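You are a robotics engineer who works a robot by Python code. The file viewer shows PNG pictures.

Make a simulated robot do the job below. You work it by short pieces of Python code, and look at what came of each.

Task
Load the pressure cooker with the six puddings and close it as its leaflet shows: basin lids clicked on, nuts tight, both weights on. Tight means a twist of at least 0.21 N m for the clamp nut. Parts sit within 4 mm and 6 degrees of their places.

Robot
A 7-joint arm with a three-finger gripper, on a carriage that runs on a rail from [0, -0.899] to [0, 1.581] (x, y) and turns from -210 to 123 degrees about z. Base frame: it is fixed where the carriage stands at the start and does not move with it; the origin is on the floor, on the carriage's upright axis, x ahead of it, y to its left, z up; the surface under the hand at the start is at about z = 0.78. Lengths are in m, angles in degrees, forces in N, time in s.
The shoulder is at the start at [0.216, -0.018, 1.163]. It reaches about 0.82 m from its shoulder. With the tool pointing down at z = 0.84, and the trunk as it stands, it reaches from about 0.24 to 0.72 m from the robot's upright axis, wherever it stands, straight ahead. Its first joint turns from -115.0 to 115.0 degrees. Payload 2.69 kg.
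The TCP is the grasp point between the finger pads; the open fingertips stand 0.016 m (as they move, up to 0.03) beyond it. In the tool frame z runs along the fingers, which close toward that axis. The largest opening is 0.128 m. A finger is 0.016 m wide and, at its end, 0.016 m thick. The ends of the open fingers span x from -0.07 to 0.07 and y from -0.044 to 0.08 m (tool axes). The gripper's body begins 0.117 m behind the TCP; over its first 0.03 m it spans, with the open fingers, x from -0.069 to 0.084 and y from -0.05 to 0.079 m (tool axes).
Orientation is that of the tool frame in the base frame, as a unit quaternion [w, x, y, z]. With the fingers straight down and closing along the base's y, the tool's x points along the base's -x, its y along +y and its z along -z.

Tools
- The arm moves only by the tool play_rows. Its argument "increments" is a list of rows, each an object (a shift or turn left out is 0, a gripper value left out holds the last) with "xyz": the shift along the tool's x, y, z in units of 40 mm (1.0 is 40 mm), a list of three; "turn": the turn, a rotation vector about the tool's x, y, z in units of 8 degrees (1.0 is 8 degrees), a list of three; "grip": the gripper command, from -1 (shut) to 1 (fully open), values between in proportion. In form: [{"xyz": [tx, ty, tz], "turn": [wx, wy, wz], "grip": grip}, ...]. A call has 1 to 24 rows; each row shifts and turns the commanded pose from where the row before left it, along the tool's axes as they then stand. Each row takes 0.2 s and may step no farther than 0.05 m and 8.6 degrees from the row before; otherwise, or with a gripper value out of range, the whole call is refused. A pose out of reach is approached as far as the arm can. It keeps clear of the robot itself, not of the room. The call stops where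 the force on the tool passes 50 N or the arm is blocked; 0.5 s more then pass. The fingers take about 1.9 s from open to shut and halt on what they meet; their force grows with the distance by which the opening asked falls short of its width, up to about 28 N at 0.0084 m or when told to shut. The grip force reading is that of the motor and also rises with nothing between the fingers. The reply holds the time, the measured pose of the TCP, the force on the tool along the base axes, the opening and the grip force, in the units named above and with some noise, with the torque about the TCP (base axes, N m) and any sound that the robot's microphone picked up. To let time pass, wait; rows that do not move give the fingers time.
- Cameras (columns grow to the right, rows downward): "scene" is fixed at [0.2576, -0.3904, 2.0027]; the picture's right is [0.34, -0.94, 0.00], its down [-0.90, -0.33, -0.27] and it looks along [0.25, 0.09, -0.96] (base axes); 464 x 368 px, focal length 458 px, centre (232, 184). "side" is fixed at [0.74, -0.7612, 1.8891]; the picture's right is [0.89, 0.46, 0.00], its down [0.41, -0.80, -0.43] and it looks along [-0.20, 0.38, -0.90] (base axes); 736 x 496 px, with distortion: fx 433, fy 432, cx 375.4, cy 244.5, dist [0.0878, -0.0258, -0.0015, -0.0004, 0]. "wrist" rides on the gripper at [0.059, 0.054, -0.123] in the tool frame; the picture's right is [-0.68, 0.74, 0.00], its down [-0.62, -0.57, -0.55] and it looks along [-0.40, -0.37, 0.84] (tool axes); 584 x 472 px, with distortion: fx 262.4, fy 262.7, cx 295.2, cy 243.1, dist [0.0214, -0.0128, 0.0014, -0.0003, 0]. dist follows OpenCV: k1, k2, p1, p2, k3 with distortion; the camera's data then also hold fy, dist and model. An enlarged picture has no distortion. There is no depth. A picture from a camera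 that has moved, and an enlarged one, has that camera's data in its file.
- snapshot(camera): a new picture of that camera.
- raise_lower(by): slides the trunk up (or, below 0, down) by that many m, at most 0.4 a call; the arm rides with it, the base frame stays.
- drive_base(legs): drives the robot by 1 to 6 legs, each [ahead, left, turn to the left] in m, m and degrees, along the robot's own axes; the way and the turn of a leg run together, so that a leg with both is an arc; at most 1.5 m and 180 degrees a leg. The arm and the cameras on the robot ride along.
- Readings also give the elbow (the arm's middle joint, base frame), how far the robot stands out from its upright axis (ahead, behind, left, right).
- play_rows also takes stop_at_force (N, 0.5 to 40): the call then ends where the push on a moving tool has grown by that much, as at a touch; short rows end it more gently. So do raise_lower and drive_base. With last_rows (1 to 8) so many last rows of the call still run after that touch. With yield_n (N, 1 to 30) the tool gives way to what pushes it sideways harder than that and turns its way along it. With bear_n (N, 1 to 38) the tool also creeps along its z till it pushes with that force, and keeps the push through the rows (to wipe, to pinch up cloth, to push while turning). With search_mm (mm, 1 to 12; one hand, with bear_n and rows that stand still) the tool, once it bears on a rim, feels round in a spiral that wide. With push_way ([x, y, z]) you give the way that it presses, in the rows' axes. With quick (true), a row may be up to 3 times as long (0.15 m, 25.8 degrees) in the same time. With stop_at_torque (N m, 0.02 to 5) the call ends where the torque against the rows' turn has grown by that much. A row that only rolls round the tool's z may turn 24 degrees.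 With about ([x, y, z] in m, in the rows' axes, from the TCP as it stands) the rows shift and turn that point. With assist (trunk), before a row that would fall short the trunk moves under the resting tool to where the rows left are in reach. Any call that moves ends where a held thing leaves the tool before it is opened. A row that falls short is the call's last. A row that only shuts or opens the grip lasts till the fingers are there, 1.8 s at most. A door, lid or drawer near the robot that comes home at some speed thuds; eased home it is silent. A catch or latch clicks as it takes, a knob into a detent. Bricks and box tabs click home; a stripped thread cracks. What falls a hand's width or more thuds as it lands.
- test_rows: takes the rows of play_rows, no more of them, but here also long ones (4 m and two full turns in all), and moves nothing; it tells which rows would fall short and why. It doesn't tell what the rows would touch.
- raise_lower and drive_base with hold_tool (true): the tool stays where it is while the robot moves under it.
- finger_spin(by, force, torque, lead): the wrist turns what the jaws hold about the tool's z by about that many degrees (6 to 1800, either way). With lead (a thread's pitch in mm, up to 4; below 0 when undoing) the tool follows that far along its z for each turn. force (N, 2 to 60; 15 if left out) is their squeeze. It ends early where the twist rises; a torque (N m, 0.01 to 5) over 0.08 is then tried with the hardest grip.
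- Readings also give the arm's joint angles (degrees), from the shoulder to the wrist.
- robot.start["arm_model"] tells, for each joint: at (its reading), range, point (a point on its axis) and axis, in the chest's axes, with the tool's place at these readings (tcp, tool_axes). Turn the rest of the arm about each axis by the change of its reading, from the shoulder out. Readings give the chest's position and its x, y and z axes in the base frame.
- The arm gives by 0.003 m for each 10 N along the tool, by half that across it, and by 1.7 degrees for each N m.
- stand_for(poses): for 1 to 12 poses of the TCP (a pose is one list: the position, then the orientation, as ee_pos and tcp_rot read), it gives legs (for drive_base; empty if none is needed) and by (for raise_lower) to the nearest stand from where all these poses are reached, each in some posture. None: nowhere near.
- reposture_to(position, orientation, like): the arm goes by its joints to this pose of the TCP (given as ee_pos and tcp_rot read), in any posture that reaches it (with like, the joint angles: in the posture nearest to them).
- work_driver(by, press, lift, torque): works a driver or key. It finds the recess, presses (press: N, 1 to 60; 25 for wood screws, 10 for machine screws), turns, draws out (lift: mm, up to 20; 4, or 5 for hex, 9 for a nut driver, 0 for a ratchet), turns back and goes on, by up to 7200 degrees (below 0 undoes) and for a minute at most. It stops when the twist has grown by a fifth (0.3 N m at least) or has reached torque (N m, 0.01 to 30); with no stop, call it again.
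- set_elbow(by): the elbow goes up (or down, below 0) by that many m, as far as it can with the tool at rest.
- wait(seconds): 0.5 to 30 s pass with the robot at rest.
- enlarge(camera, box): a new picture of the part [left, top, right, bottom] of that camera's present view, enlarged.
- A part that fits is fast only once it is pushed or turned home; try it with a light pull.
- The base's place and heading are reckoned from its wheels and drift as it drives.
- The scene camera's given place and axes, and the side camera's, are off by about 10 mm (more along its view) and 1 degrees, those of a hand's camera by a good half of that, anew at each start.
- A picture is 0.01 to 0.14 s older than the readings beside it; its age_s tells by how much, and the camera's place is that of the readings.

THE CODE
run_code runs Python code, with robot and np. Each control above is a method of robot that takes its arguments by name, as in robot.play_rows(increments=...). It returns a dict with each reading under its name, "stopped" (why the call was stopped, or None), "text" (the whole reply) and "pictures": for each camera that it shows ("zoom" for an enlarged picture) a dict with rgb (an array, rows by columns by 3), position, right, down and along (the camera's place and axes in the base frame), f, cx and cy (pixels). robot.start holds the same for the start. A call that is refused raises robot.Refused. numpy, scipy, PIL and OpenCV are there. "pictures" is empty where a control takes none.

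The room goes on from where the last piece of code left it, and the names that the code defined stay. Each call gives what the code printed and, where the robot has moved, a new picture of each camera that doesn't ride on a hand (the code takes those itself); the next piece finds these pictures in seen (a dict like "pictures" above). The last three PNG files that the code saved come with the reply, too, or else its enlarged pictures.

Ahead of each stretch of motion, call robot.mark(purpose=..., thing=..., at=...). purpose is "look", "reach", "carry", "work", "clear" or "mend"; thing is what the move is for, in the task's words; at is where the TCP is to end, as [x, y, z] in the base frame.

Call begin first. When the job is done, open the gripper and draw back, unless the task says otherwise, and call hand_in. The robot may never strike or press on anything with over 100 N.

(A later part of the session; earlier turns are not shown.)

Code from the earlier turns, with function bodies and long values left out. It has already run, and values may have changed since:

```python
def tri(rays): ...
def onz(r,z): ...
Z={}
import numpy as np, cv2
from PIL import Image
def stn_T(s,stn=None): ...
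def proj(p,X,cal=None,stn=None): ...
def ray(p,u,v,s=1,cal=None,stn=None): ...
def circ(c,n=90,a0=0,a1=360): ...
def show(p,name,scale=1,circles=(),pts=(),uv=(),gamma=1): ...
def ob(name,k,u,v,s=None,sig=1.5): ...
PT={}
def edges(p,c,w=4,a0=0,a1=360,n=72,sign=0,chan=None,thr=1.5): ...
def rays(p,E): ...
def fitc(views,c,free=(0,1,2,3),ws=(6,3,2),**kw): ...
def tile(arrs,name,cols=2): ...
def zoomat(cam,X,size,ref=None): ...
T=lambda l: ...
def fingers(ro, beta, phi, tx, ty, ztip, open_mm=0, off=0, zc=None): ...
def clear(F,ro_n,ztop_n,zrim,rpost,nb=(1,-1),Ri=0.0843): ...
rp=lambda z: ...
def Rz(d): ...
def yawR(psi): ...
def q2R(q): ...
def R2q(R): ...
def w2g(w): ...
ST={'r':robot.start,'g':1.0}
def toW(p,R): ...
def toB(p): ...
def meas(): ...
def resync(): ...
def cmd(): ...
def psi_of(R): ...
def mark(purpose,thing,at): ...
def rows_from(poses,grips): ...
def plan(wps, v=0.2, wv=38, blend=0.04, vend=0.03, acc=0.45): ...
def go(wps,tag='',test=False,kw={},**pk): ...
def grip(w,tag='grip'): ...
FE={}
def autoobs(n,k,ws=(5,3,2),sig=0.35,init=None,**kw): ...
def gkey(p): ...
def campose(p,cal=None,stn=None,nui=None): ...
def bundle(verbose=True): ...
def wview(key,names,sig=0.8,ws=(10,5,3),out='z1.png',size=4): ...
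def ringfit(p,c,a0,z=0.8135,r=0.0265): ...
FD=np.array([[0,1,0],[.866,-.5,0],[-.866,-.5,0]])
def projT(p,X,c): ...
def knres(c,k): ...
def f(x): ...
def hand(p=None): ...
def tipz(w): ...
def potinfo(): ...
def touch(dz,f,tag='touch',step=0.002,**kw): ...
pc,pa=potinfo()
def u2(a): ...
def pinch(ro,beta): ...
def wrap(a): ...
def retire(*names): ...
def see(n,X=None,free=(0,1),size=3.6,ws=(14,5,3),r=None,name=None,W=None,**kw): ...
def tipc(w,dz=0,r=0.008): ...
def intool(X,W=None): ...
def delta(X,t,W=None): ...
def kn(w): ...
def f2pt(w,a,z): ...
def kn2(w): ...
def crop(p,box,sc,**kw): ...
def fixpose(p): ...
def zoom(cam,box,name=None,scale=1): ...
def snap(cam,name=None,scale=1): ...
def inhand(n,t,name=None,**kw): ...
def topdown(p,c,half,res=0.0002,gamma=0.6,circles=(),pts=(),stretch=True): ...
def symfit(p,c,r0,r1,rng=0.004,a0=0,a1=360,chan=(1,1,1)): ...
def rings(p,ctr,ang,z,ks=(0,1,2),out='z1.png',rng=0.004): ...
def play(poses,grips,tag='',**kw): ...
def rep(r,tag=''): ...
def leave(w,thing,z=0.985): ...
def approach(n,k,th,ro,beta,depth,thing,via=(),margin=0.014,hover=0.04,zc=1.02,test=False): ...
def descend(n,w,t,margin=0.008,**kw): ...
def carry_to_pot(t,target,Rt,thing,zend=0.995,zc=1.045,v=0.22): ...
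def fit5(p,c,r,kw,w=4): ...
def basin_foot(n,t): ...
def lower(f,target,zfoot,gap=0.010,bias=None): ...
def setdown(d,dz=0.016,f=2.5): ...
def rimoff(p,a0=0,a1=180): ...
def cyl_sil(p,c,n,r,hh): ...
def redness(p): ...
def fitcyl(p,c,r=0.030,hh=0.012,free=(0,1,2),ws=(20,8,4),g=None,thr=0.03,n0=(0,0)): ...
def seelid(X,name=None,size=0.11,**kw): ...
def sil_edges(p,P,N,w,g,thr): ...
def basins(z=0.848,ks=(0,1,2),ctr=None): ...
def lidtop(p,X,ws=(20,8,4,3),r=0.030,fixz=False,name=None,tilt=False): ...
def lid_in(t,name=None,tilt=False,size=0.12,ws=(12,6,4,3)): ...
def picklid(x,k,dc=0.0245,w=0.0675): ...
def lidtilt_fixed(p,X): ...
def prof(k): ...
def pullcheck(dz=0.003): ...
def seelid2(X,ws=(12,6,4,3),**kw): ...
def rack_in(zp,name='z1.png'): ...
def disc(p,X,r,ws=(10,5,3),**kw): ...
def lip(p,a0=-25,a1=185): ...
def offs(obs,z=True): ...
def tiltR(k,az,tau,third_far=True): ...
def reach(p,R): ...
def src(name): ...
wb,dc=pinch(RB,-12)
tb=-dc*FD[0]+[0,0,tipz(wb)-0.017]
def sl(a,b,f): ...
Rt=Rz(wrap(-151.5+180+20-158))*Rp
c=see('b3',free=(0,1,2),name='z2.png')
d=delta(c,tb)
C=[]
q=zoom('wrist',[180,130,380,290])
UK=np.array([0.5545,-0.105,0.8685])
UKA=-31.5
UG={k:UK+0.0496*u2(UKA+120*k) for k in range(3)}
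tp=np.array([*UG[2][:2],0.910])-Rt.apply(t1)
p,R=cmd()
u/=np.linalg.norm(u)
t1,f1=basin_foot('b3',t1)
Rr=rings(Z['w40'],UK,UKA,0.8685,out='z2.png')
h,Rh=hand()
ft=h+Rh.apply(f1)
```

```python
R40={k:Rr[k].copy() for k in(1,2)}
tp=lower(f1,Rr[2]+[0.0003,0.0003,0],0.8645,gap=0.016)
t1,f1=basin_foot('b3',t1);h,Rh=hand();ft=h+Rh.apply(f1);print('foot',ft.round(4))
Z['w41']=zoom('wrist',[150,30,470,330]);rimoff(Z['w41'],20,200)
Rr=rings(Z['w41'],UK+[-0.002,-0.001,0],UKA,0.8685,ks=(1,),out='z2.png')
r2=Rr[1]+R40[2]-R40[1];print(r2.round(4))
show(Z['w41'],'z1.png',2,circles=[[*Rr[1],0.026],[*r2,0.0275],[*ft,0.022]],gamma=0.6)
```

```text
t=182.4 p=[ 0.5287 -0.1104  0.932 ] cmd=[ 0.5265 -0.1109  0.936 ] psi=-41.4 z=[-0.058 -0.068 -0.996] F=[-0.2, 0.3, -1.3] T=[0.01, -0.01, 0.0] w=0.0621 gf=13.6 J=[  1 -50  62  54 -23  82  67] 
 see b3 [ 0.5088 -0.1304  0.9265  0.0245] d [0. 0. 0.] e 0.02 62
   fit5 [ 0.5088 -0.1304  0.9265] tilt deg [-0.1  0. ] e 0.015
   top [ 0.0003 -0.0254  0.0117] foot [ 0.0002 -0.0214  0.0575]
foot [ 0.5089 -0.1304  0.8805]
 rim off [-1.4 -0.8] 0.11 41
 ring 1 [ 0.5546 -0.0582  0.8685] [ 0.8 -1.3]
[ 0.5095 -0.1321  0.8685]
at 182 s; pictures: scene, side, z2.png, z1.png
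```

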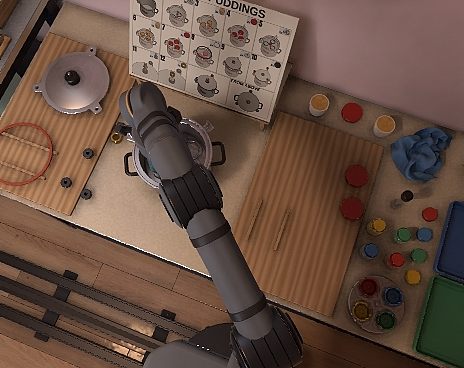

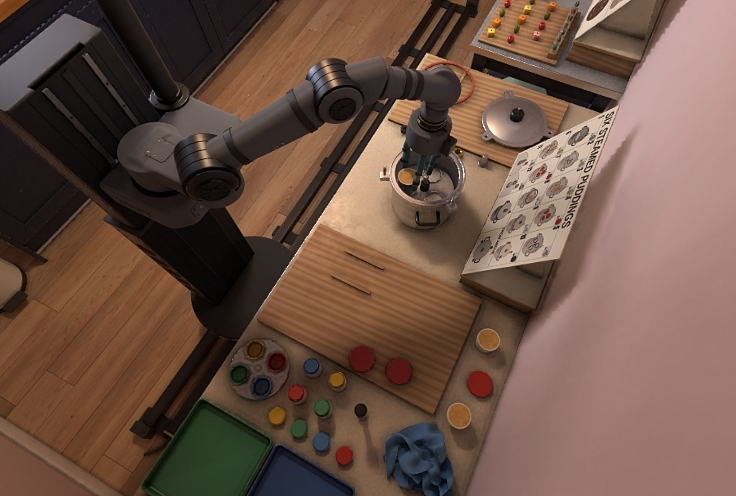

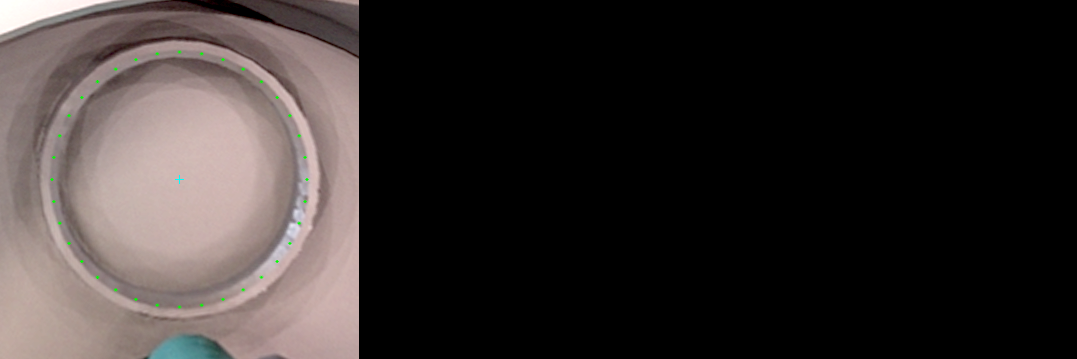

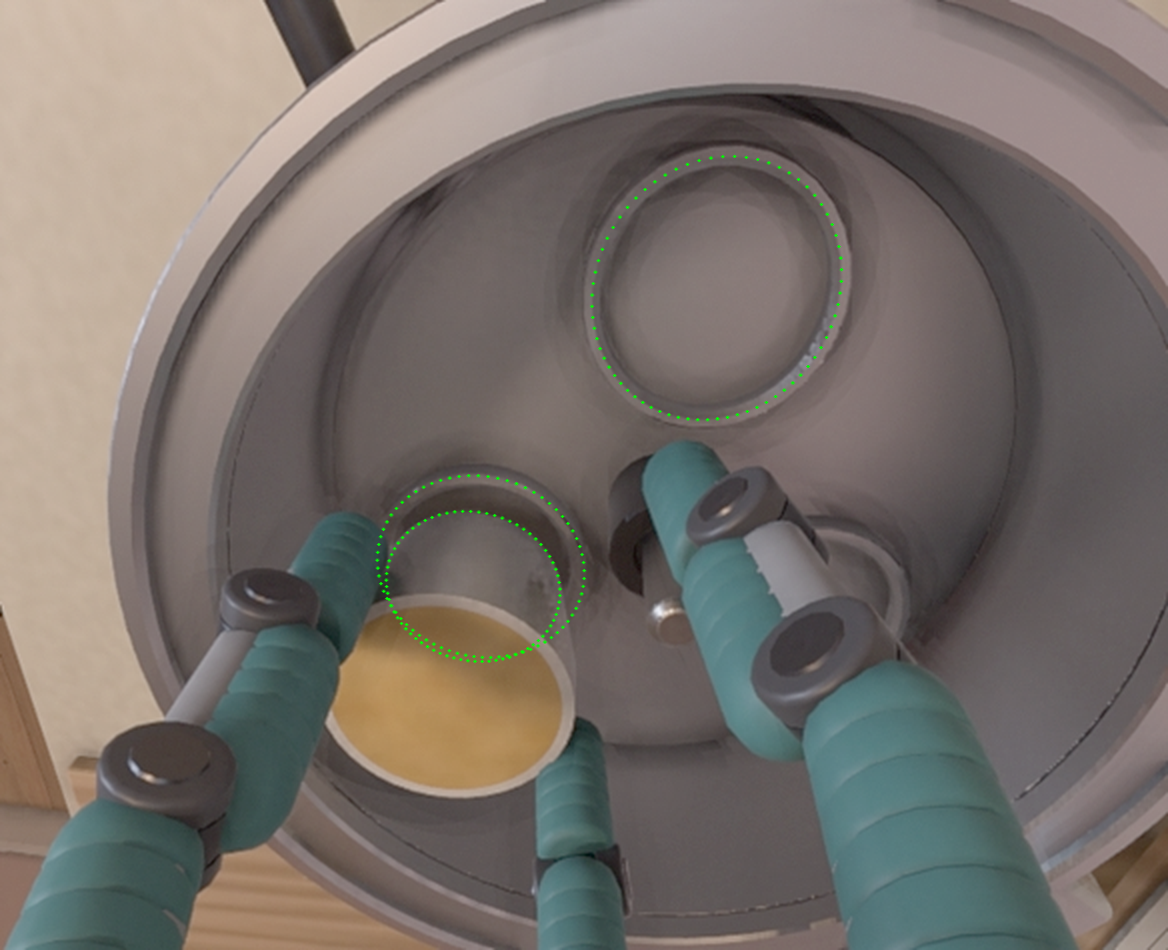

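```python
q=zoom('wrist',[235,145,330,225]);A=[]
for z in(0.8685,):
    c,e,E=fitc([(q,dict(a0=-10,a1=150))],[0.510,-0.131,z,0.0283],free=(0,1),ws=(8,5,3),sign=-1);print(c.round(4),e,len(E[0]))
    c1,e,E=fitc([(Z['w41'],)],[*Rr[1][:2],z,0.0278],free=(0,1,3),ws=(4,3,2),sign=-1);print(c1.round(4),e,len(E[0]))
    c,e,E=fitc([(q,dict(a0=-10,a1=150))],[*c[:3],c1[3]],free=(0,1),ws=(5,3),sign=-1);print(c.round(4),e,len(E[0]))
show(q,'z1.png',1.5,circles=[c,[*ft,0.022]],uv=E[0],gamma=0.6)
Image.fromarray(topdown(q,[*c[:3]],0.04,res=0.0001,circles=[c,[*ft[:2],c[2],0.022]])).save('z2.png')
```

```text
[ 0.5095 -0.1304  0.8685  0.0283] 0.17400327070668867 46
[ 0.5546 -0.0581  0.8685  0.0277] 0.07092998460686041 72
[ 0.5098 -0.1299  0.8685  0.0277] 0.12051956597635555 64
at 182 s; pictures: z1.png, z2.png
```

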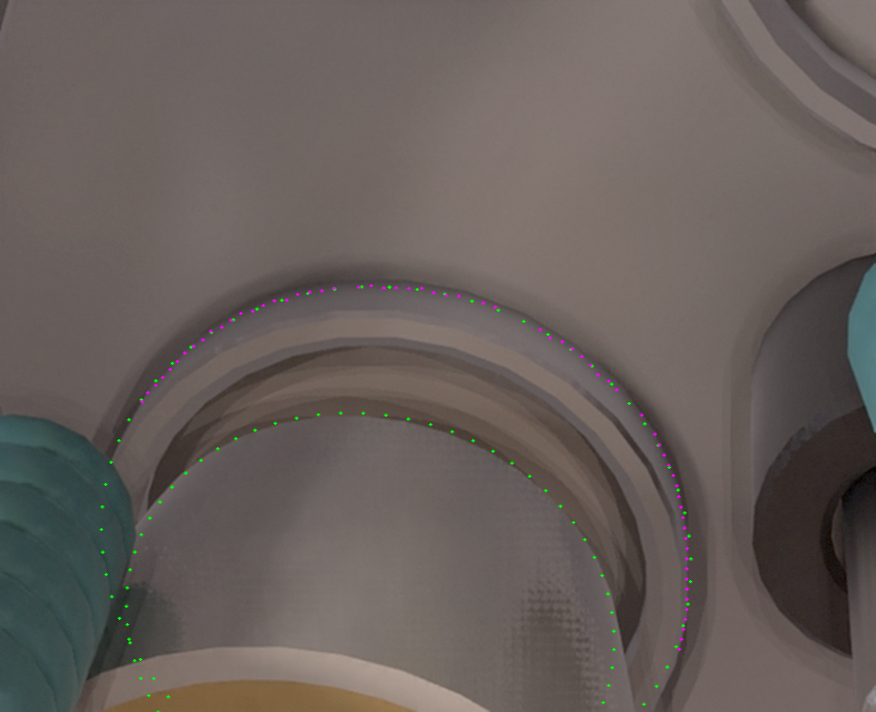

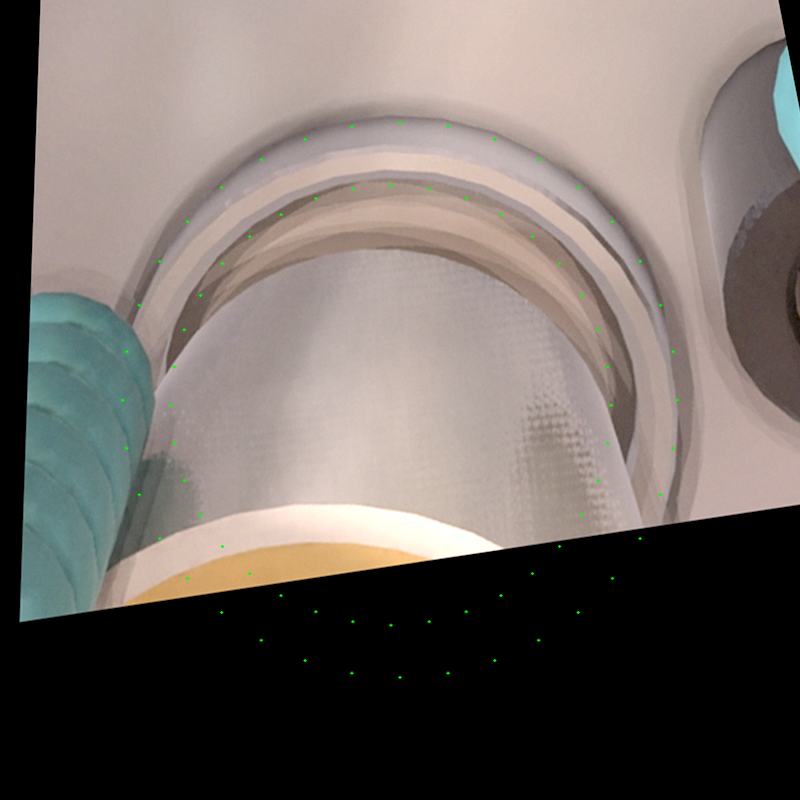

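```python
setdown([0.0009,-0.0011],dz=0.022,f=2.5)
t1,f1=basin_foot('b3',t1);h,Rh=hand();ft=h+Rh.apply(f1);print('foot',ft.round(4))
q=zoom('wrist',[215,135,350,260]);show(q,'z1.png',1.5,gamma=0.6)
```

```text
touch t=184.9 p=[ 0.5296 -0.1116  0.9161] cmd=[ 0.5274 -0.112   0.9201] psi=-41.4 z=[-0.058 -0.068 -0.996] F=[0.5, -0.6, -1.7] T=[0.01, -0.02, 0.01] w=0.0621 gf=13.2 J=[  2 -50  64  54 -22  79  68] stopped in row 10: the force on the tool changed by as much as was asked; the commanded pose now lies on the row's line, as far along as the tool got
 see b3 [ 0.5098 -0.1327  0.909   0.0245] d [ 0.  -1.2 -1.7] e 0.15 41
   fit5 [ 0.5093 -0.132   0.9104] tilt deg [-2.1 -2.1] e 0.013
   top [ 0.0003 -0.0261  0.012 ] foot [ 0.0002 -0.0197  0.0575]
foot [ 0.511  -0.1303  0.8645]
at 185 s; pictures: scene, side, z1.png
```

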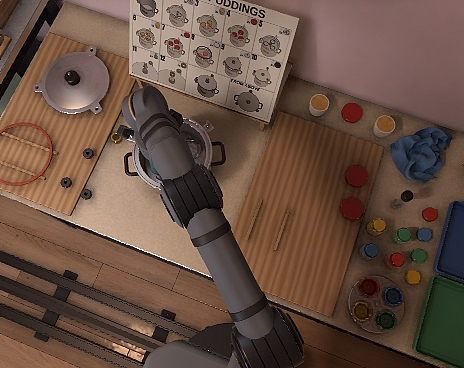

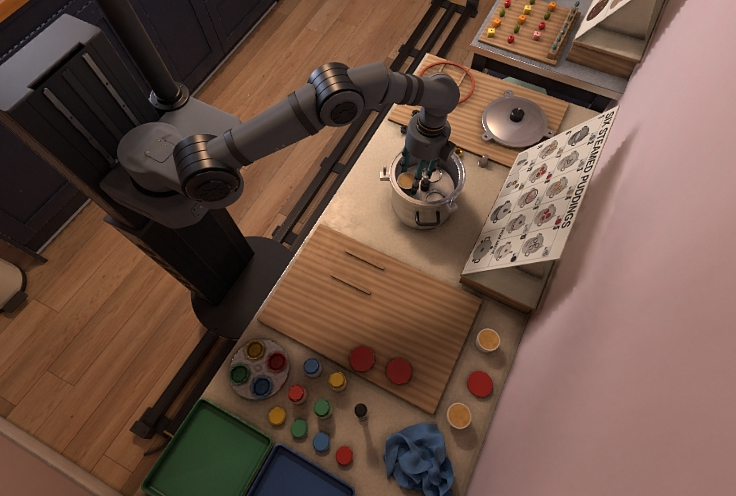

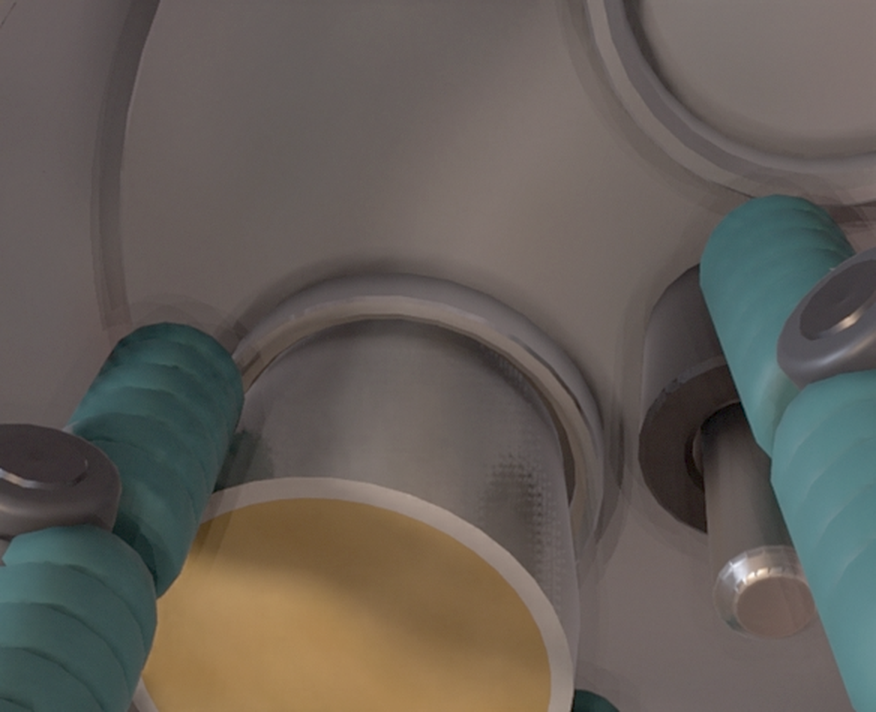

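```python
p,R=cmd();mark('clear','pudding basin',[*p[:2],1.02]);grip(0.069)
c=see('b3',X=[0.510,-0.131,0.9105],free=(0,1,2));cc,nn=fit5(ST['last'],c,0.0245,FE['b3']['kw'])
q=zoom('wrist',[215,135,350,260]);show(q,'z1.png',1.5,gamma=0.6)
```

```text
grip t=185.5 p=[ 0.5297 -0.1116  0.9161] cmd=[ 0.5274 -0.112   0.9201] psi=-41.7 z=[-0.059 -0.07  -0.996] F=[-0.9, -0.4, 0.7] T=[-0.01, -0.02, 0.01] w=0.0689 gf=0.1 J=[  2 -50  64  54 -22  79  68] mean force: [-0.44, -0.39, -0.37]
 see b3 [ 0.5098 -0.1306  0.9105  0.0245] d [-0.2  0.4 -0. ] e 0.17 47
   fit5 [ 0.5091 -0.132   0.91  ] tilt deg [-2.3 -2.3] e 0.014
at 186 s; pictures: scene, side, z1.png
```

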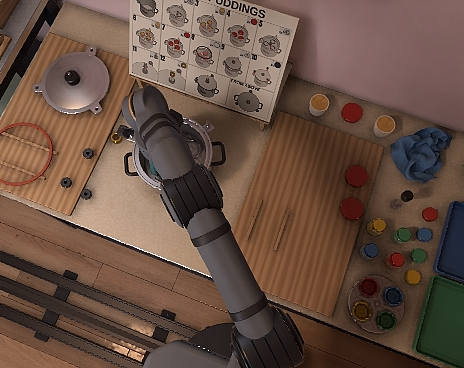

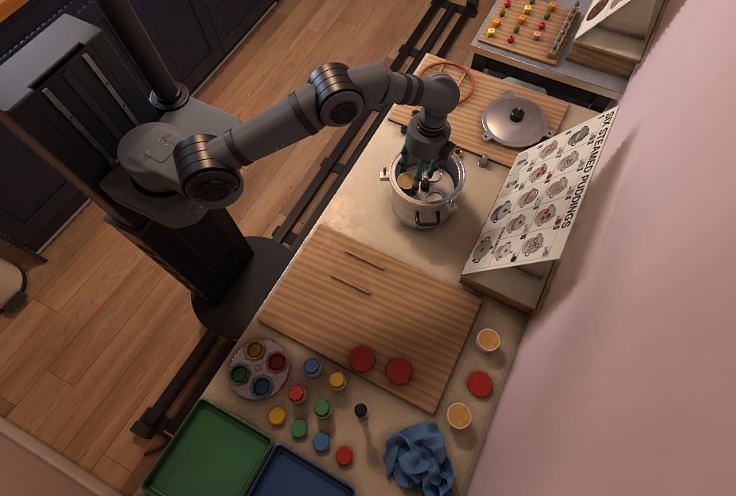

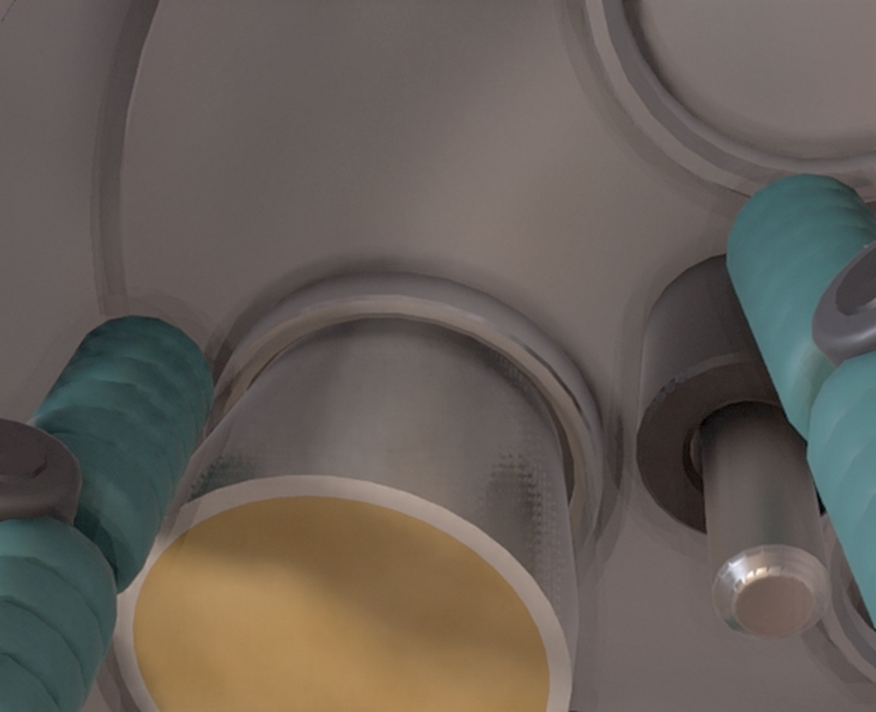

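```python
Z['w42']=zoom('wrist',[150,30,470,330])
for k in('w41','w42'):
    c1,e,E=fitc([(Z[k],)],[0.5546,-0.0581,0.8685,0.0277],free=(0,1,2),ws=(8,4,3,2),sign=-1);print(c1.round(4),e,len(E[0]))
    fit5(Z[k],c1,0.0277,dict(sign=-1),w=3)
show(Z['w42'],'z1.png',2,circles=[[0.5546,-0.0581,0.8685,0.0277]],gamma=0.6)
Z['d42']=zoom('side',[385,135,475,225]);show(Z['d42'],'z2.png',1.5,gamma=0.6)
```

```text
[ 0.5546 -0.0581  0.8687  0.0277] 0.07053587747687419 72
   fit5 [ 0.5545 -0.0581  0.8687] tilt deg [-1.3 -0.7] e 0.047
[ 0.5543 -0.057   0.8712  0.0277] 0.165540432245561 67
   fit5 [ 0.5541 -0.0571  0.8711] tilt deg [-3.3 -2.2] e 0.055
at 186 s; pictures: z1.png, z2.png
```

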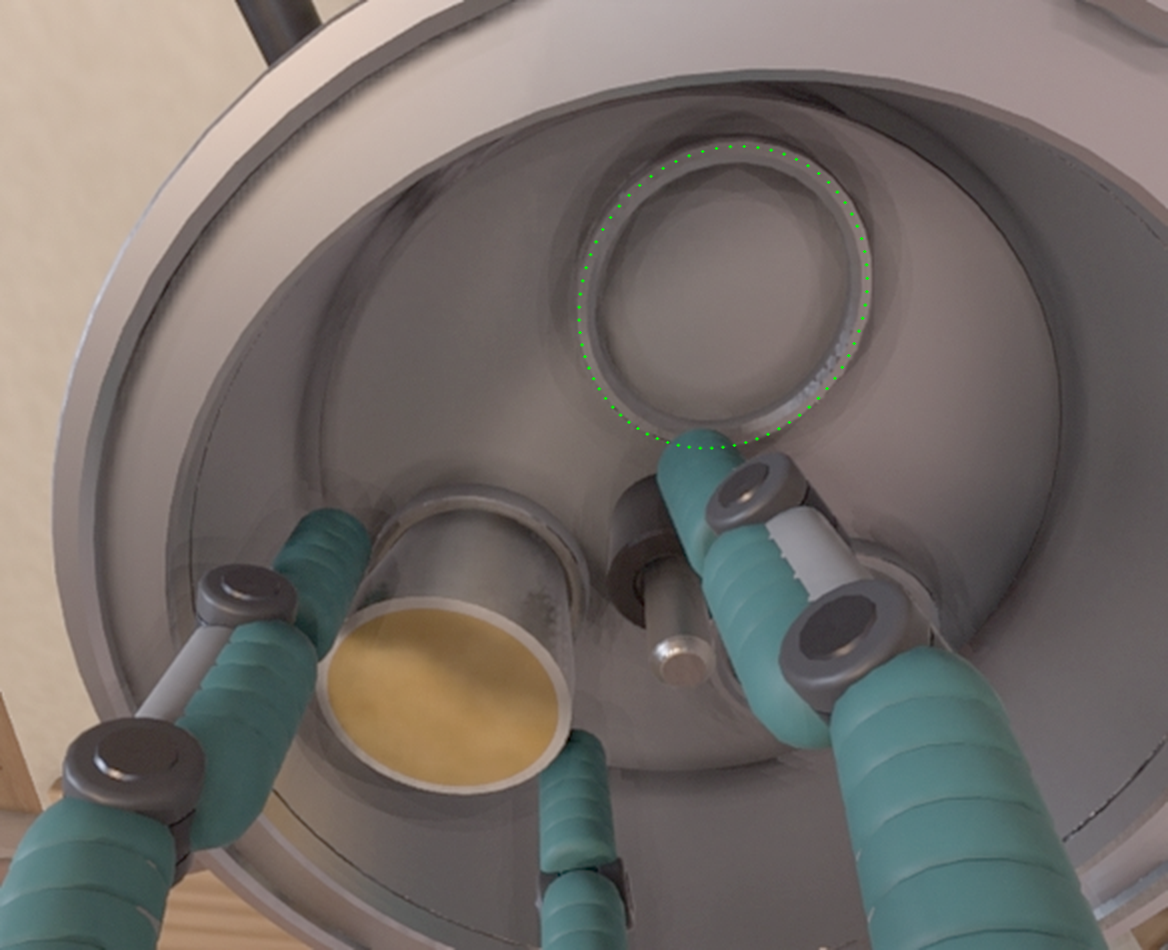

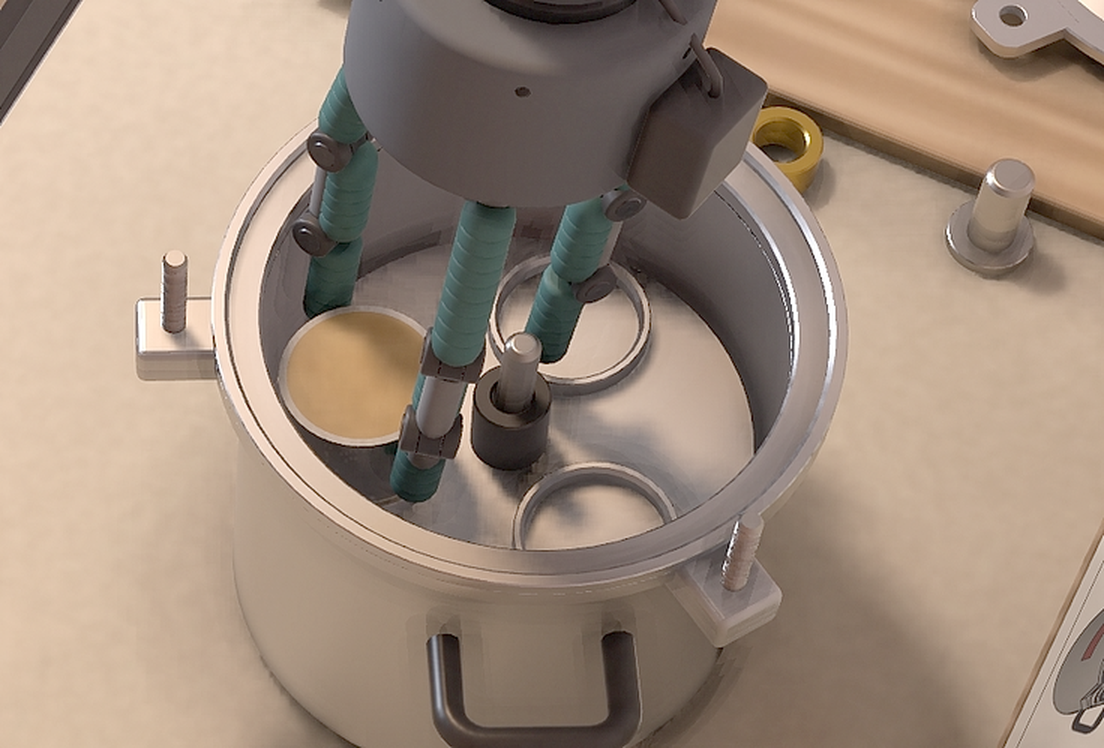

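```python
TAU=52
def leanpinch(ro,below,s,R,k=0):
    w,dc=pinch(ro,0);P=-dc*FD[k]+[0,0,tipz(w)-0.008-s];return w,P+R.inv().apply([0,0,below])
Rp=tiltR(0,12,TAU);wb,tb=leanpinch(0.0267,0.006,0.005,Rp);g=PT['b1']+[-0.002,0.001,0.001]-Rp.apply(tb);print(wb,tb,g,reach(g,Rp))
p,R=cmd();az=Rp.apply([0,0,1])
wps=[dict(p=[*p[:2],1.03],b=0.03),dict(p=[0.58,-0.27,1.03],w=wb+0.016,b=0.08,R=sl(R,Rp,0.45)),dict(p=g-az*0.17+[0,-0.005,0.01],R=Rp,b=0.08),dict(p=g-az*0.04+[0,0,0.015])]
go(wps,v=0.22,test=True)
# clearance to the leaflet
L0=np.array([0.747,-0.301,0.856])
print(tri([ray(snap('side'),1046/1.5*0+838/1.5,388/1.5),ray(snap('scene'),598/2,37/2)]),tri([ray(snap('side'),694/1.5,411/1.5),ray(snap('scene'),538/2,243/2)]))
poses,_=plan(wps,v=0.22)
for pp,RR in poses[::2]:
    print(pp.round(3),(pp+RR.apply([0.085,0.075,-0.135])).round(3),(pp+RR.apply([0,0.05,0.03])).round(3))
```

```text
0.06413621736352007 [-6.66133815e-19 -1.53059898e-02  1.25813370e-02] [ 0.8701366  -0.4104759   0.84686274] every row is in reach
17 rows; every row is in reach
(array([ 0.8996788 , -0.3005079 ,  1.12505605]), [np.float64(0.0004967190882879204), np.float64(0.0004967190882879985)]) (array([ 0.75044108, -0.29880422,  0.86489678]), [np.float64(0.0008275991634680888), np.float64(0.0008275991634679596)])
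[ 0.527 -0.112  0.939] [0.521 0.009 1.067] [ 0.559 -0.077  0.905]
[ 0.528 -0.114  1.014] [0.522 0.007 1.142] [ 0.559 -0.079  0.98 ]
[ 0.55  -0.179  1.03 ] [ 0.534 -0.07   1.167] [ 0.59  -0.145  1.005]
[ 0.581 -0.255  1.026] [ 0.551 -0.159  1.171] [ 0.629 -0.225  1.014]
[ 0.63  -0.324  1.009] [ 0.584 -0.239  1.156] [ 0.682 -0.299  1.008]
[ 0.687 -0.386  0.984] [ 0.625 -0.31   1.13 ] [ 0.741 -0.368  0.995]
[ 0.752 -0.432  0.95 ] [ 0.675 -0.361  1.092] [ 0.805 -0.42   0.971]
[ 0.813 -0.424  0.906] [ 0.736 -0.353  1.049] [ 0.866 -0.413  0.927]
[ 0.839 -0.417  0.886] [ 0.763 -0.346  1.029] [ 0.893 -0.406  0.907]
at 186 s; pictures: scene, side
```

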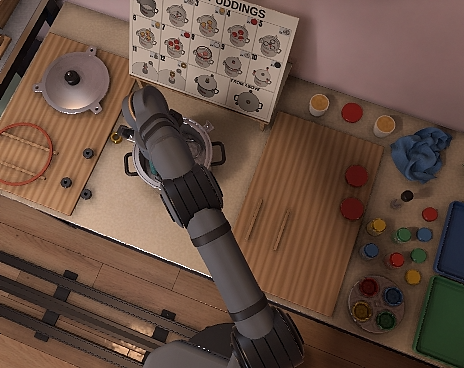

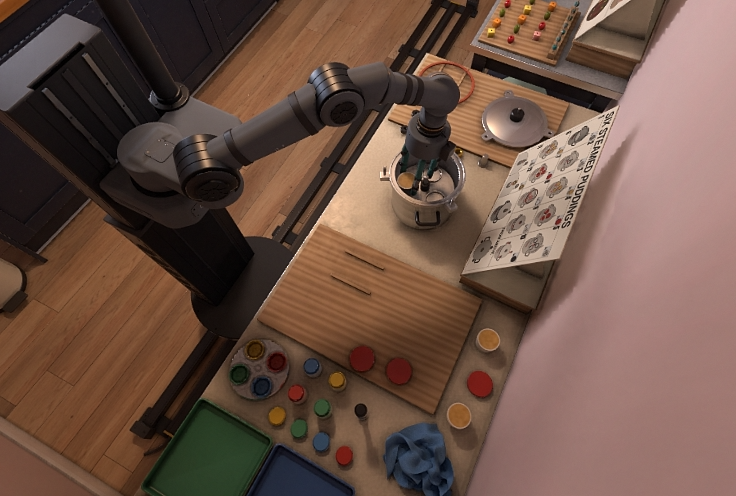

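```python
go([dict(p=[*p[:2],0.975])],v=0.14,vend=0.12)
mark('reach','pudding basin',g);go(wps,v=0.22)
c=see('b1',free=(0,1,2),name='z2.png');W=snap('wrist');show(W,'z1.png',1.6,circles=[c],pts=[PT['b2'],PT['l1'],[0.951,-0.41,0.78],[0.951,-0.51,0.78]],gamma=0.7);Z['wb1']=W
print(delta(c,tb));fit5(ST['last'],c,0.0245,FE['b1']['kw'])
```

```text
t=186.6 p=[ 0.5286 -0.1113  0.9713] cmd=[ 0.5274 -0.112   0.975 ] psi=-41.4 z=[-0.063 -0.07  -0.996] F=[0.3, -0.4, 0.5] T=[-0.01, 0.03, 0.03] w=0.0689 gf=0.0 J=[ -1 -47  58  54 -26  87  64] 
 t=190.3 p=[ 0.8397 -0.4185  0.885 ] cmd=[ 0.8393 -0.417   0.8865] psi=-77.9 z=[ 0.772  0.16  -0.615] F=[-0.6, -0.9, -0.1] T=[0.01, -0.02, 0.0] w=0.0801 gf=0.1 J=[ 59 -74  87  39 -44   4 134] 
 see b1 [ 0.868  -0.4096  0.8291  0.0245] d [-4.6  1.8  3.1] e 0.02 72
[ 0.02820615  0.00732838 -0.03756935]
   fit5 [ 0.8679 -0.4096  0.8292] tilt deg [ 0.  -0.2] e 0.016
at 190 s; pictures: scene, side, z2.png, z1.png
```

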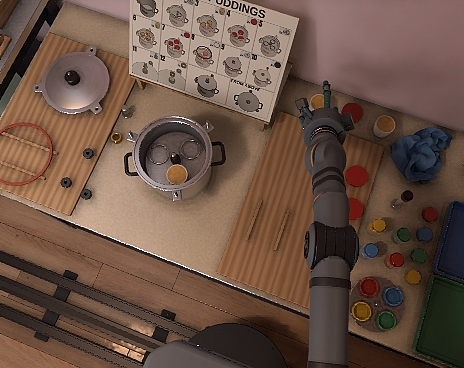

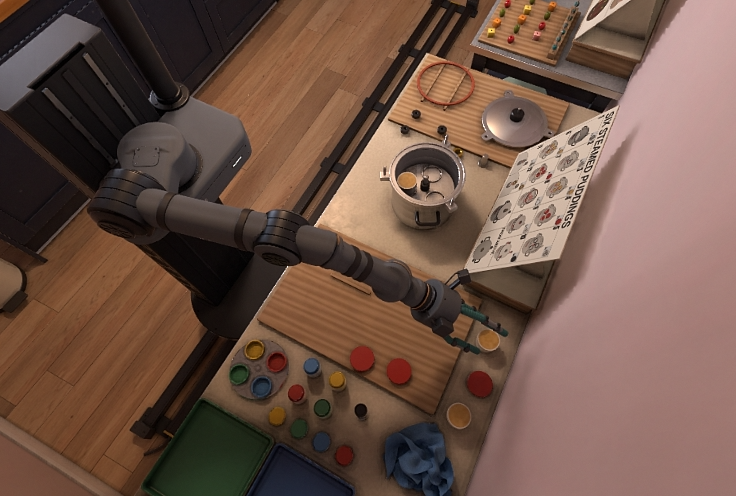

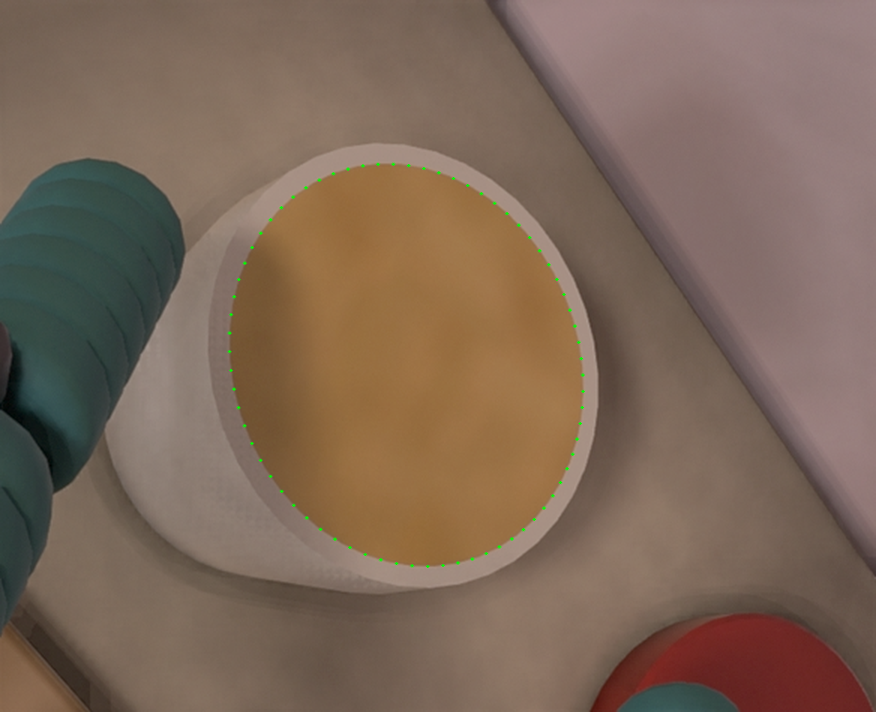

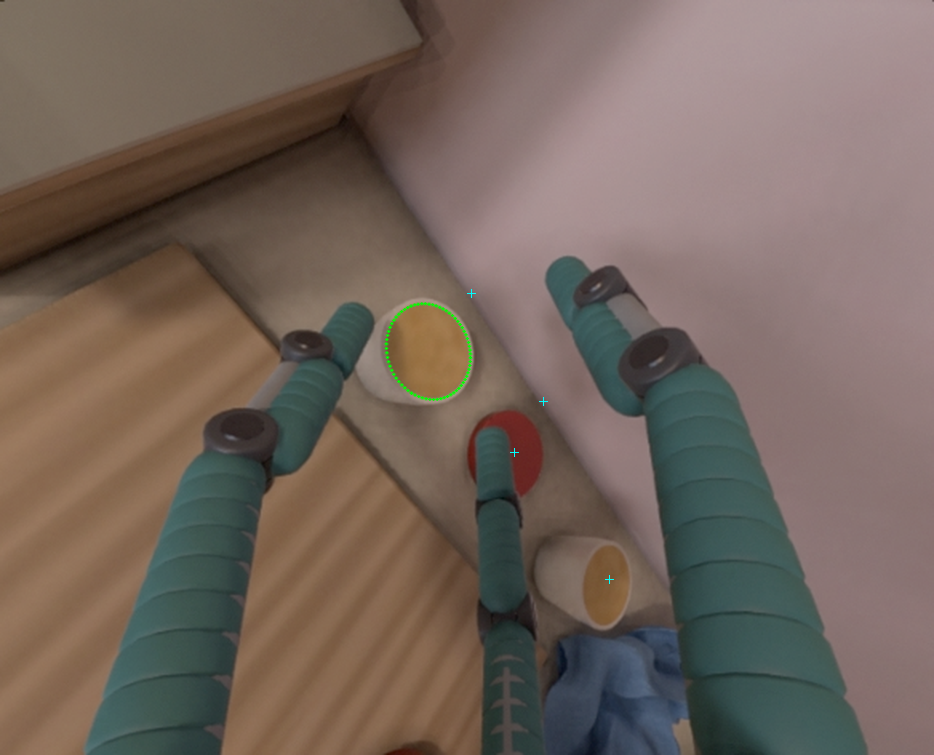

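```python
print('wall',[onz(ray(ST['last'],u,v,1.5),c[2]-0.046).round(4) for u,v in((487,0),(876,575))])
d=delta(c,tb);p,R=cmd()
go([dict(p=p+d+[-0.004,0,0.012],b=0.008),dict(p=p+d,w=wb+0.010)],v=0.09)
t1=inhand('b1',tb,'z1.png');print('want',tb, 'world diff',R.apply(t1-tb).round(4))
```

```text
wall [array([ 0.9457, -0.3845,  0.7831]), array([ 0.9457, -0.5057,  0.7831])]
 t=191.6 p=[ 0.8682 -0.4092  0.846 ] cmd=[ 0.8675 -0.4097  0.8489] psi=-77.9 z=[ 0.771  0.159 -0.616] F=[0.1, -0.2, -0.1] T=[-0.01, -0.04, 0.01] w=0.074 gf=0.1 J=[ 44 -58  93  34 -43   2 132] 
 see b1 [ 0.8686 -0.4114  0.8295  0.0245] d [ 0.6 -1.8  0.4] e 0.02 72
   in tool [-0.0019 -0.0148  0.0125]
want [-6.66133815e-19 -1.53059898e-02  1.25813370e-02] world diff [ 0.0006 -0.0018  0.0004]
at 192 s; pictures: scene, side, z1.png
```

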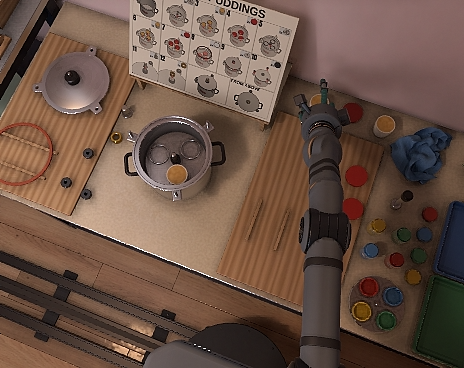

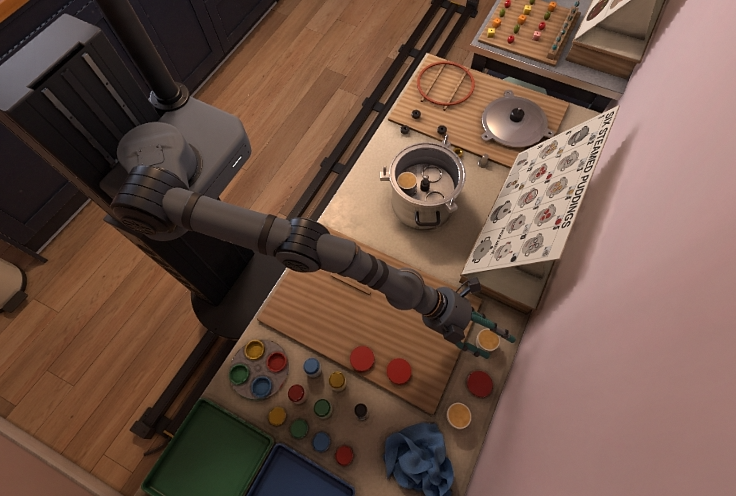

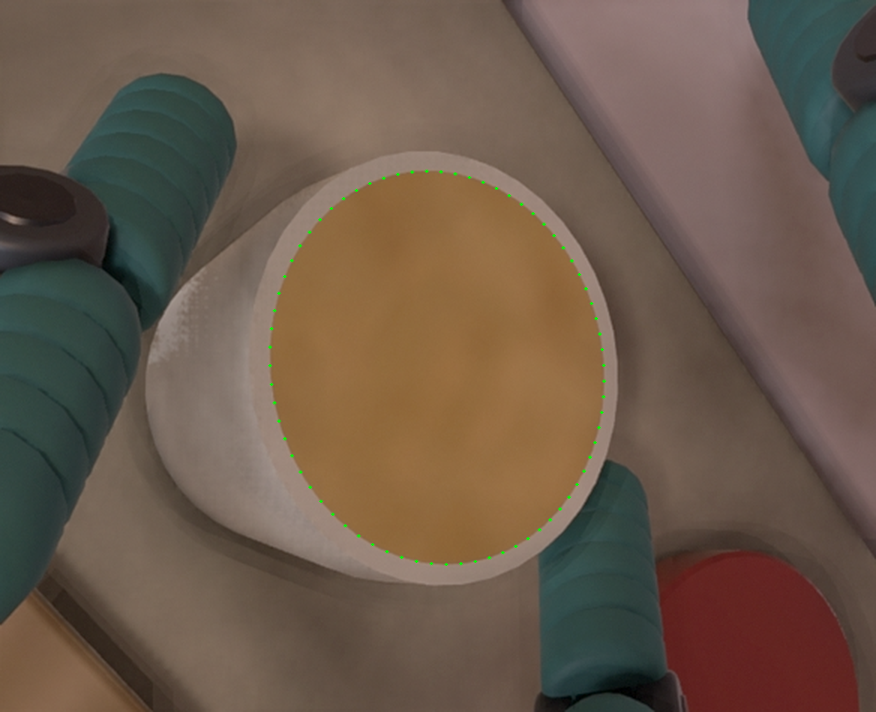

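```python
def center_grip(d,w):
    p,R=cmd();play([(p+d,R)],[None]);return grip(w)
p,R=cmd();center_grip(R.apply(t1-tb),wb-0.0042)
t1,f1=basin_foot('b1',tb);show(ST['last'],'z1.png',1.5,gamma=0.7)
```

```text
t=192.1 p=[ 0.8691 -0.4122  0.8479] cmd=[ 0.8681 -0.4115  0.8493] psi=-77.7 z=[ 0.771  0.161 -0.616] F=[0.6, 0.5, -1.0] T=[0.0, -0.01, 0.0] w=0.074 gf=0.0 J=[ 44 -57  93  34 -43   2 132] 
grip t=192.6 p=[ 0.869 -0.412  0.848] cmd=[ 0.8681 -0.4115  0.8493] psi=-77.7 z=[ 0.771  0.161 -0.616] F=[-0.1, 0.8, 0.4] T=[-0.02, -0.03, -0.04] w=0.0629 gf=8.0 J=[ 44 -57  93  34 -43   2 132] mean force: [0.12, -0.23, -0.4]
 see b1 [ 0.8681 -0.411   0.8289  0.0245] d [-0.5  0.4 -0.6] e 0.02 72
   fit5 [ 0.868  -0.4109  0.8291] tilt deg [ 0.  -0.3] e 0.013
   top [ 0.0006 -0.0159  0.0125] foot [ 0.0008 -0.0522  0.0408]
at 193 s; pictures: scene, side, z1.png
```

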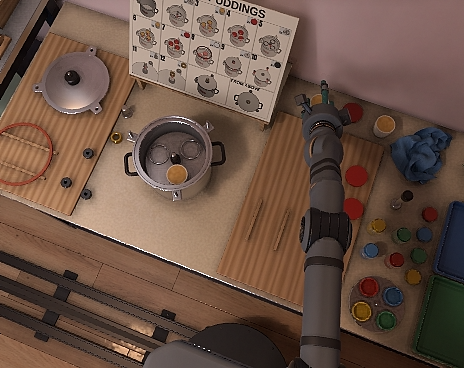

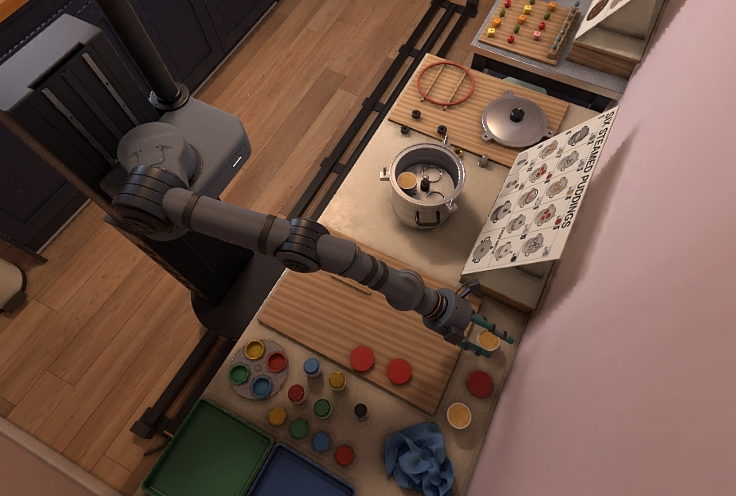

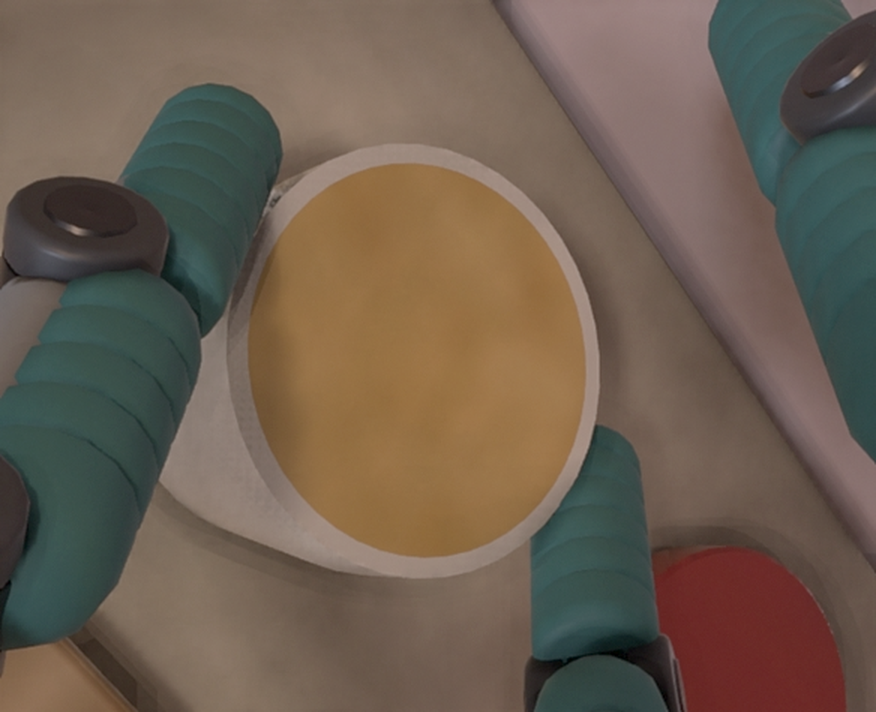

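```python
Rt=tiltR(0,-22,TAU);tp=np.array([*UG[0][:2],0.912])-Rt.apply(t1);print(tp)
p,R=cmd()
wps=[dict(p=p+[-0.006,0,0.035],b=0.015,v=0.1),dict(p=[0.70,-0.42,1.03],b=0.08),dict(p=[0.60,-0.25,1.055],b=0.06,R=sl(R,Rt,0.7)),dict(p=[*tp[:2],1.05],R=Rt,b=0.03),dict(p=[*tp[:2],1.01])]
go(wps+[dict(p=tp)],v=0.2,test=True)
mark('carry','pudding basin',tp)
go([dict(p=p+[-0.003,0,0.02])],v=0.08,vend=0.05)
t1,f1=basin_foot('b1',t1);show(ST['last'],'z1.png',1.5,gamma=0.7)
```

```text
[ 0.59654244 -0.13140936  0.9322687 ]
20 rows; every row is in reach
 t=193.4 p=[ 0.8663 -0.4123  0.8654] cmd=[ 0.8651 -0.4115  0.8693] psi=-77.9 z=[ 0.771  0.159 -0.616] F=[0.3, 0.4, -1.7] T=[0.03, -0.02, 0.01] w=0.0625 gf=6.9 J=[ 47 -60  90  37 -42   3 132] 
 see b1 [ 0.8652 -0.411   0.849   0.0245] d [ 0.1 -0.1 -0.1] e 0.02 72
   fit5 [ 0.8651 -0.411   0.8491] tilt deg [ 0.  -0.3] e 0.015
   top [ 0.0005 -0.0159  0.0125] foot [ 0.0007 -0.0521  0.0408]
at 193 s; pictures: scene, side, z1.png
```

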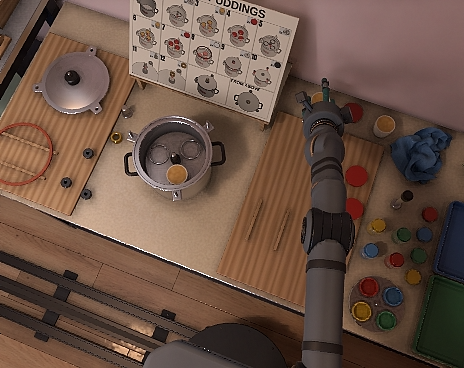

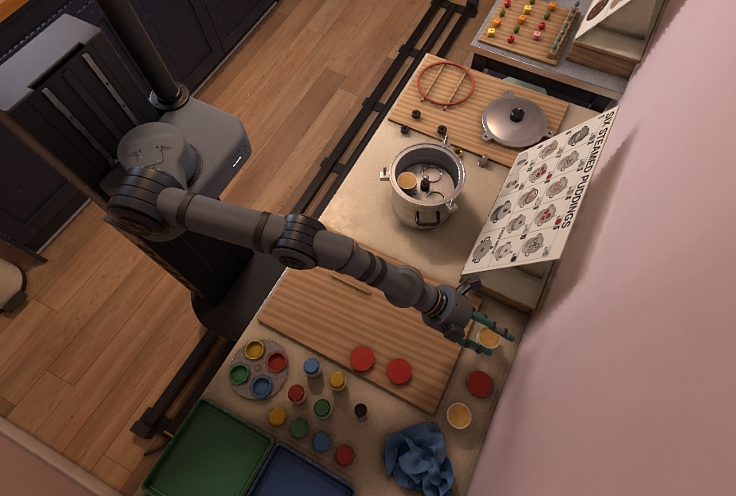

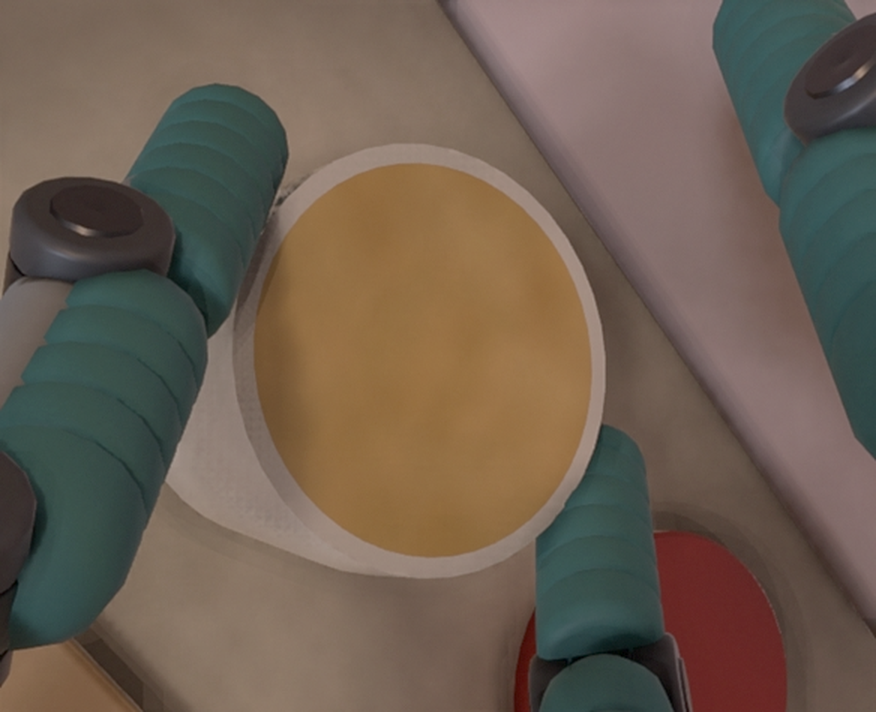

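```python
retire('b1')
wps[0]=dict(p=cmd()[0]+[-0.008,0,0.025],b=0.012,v=0.12)
go(wps,v=0.2)
t1,f1=basin_foot('b1',t1);h,Rh=hand();ft=h+Rh.apply(f1);print('foot',ft.round(4))
Z['w43']=snap('wrist')
show(Z['w43'],'z1.png',2,pts=[[*UK[:2],0.922]]+[PT[s] for s in('studA','studB','studC')],circles=[[*UG[k],0.026] for k in UG]+[[*pc[:2],0.9295,0.086]],gamma=0.6)
```

```text
t=197.6 p=[ 0.5988 -0.1317  1.0063] cmd=[ 0.5965 -0.1314  1.01  ] psi=-112.0 z=[ 0.729 -0.303 -0.614] F=[0.4, -0.2, -1.5] T=[0.02, 0.02, 0.02] w=0.0625 gf=8.0 J=[ 28 -96  77  30 -82  96 165] 
 see b1 [ 0.5969 -0.1311  0.9895  0.0245] d [ 0.1 -0.1 -0.3] e 0.03 72
   fit5 [ 0.5968 -0.131   0.9897] tilt deg [-0.1 -0.3] e 0.014
   top [ 0.0005 -0.016   0.0126] foot [ 0.0007 -0.0522  0.0409]
foot [ 0.5969 -0.1308  0.9437]
at 198 s; pictures: scene, side, z1.png
```

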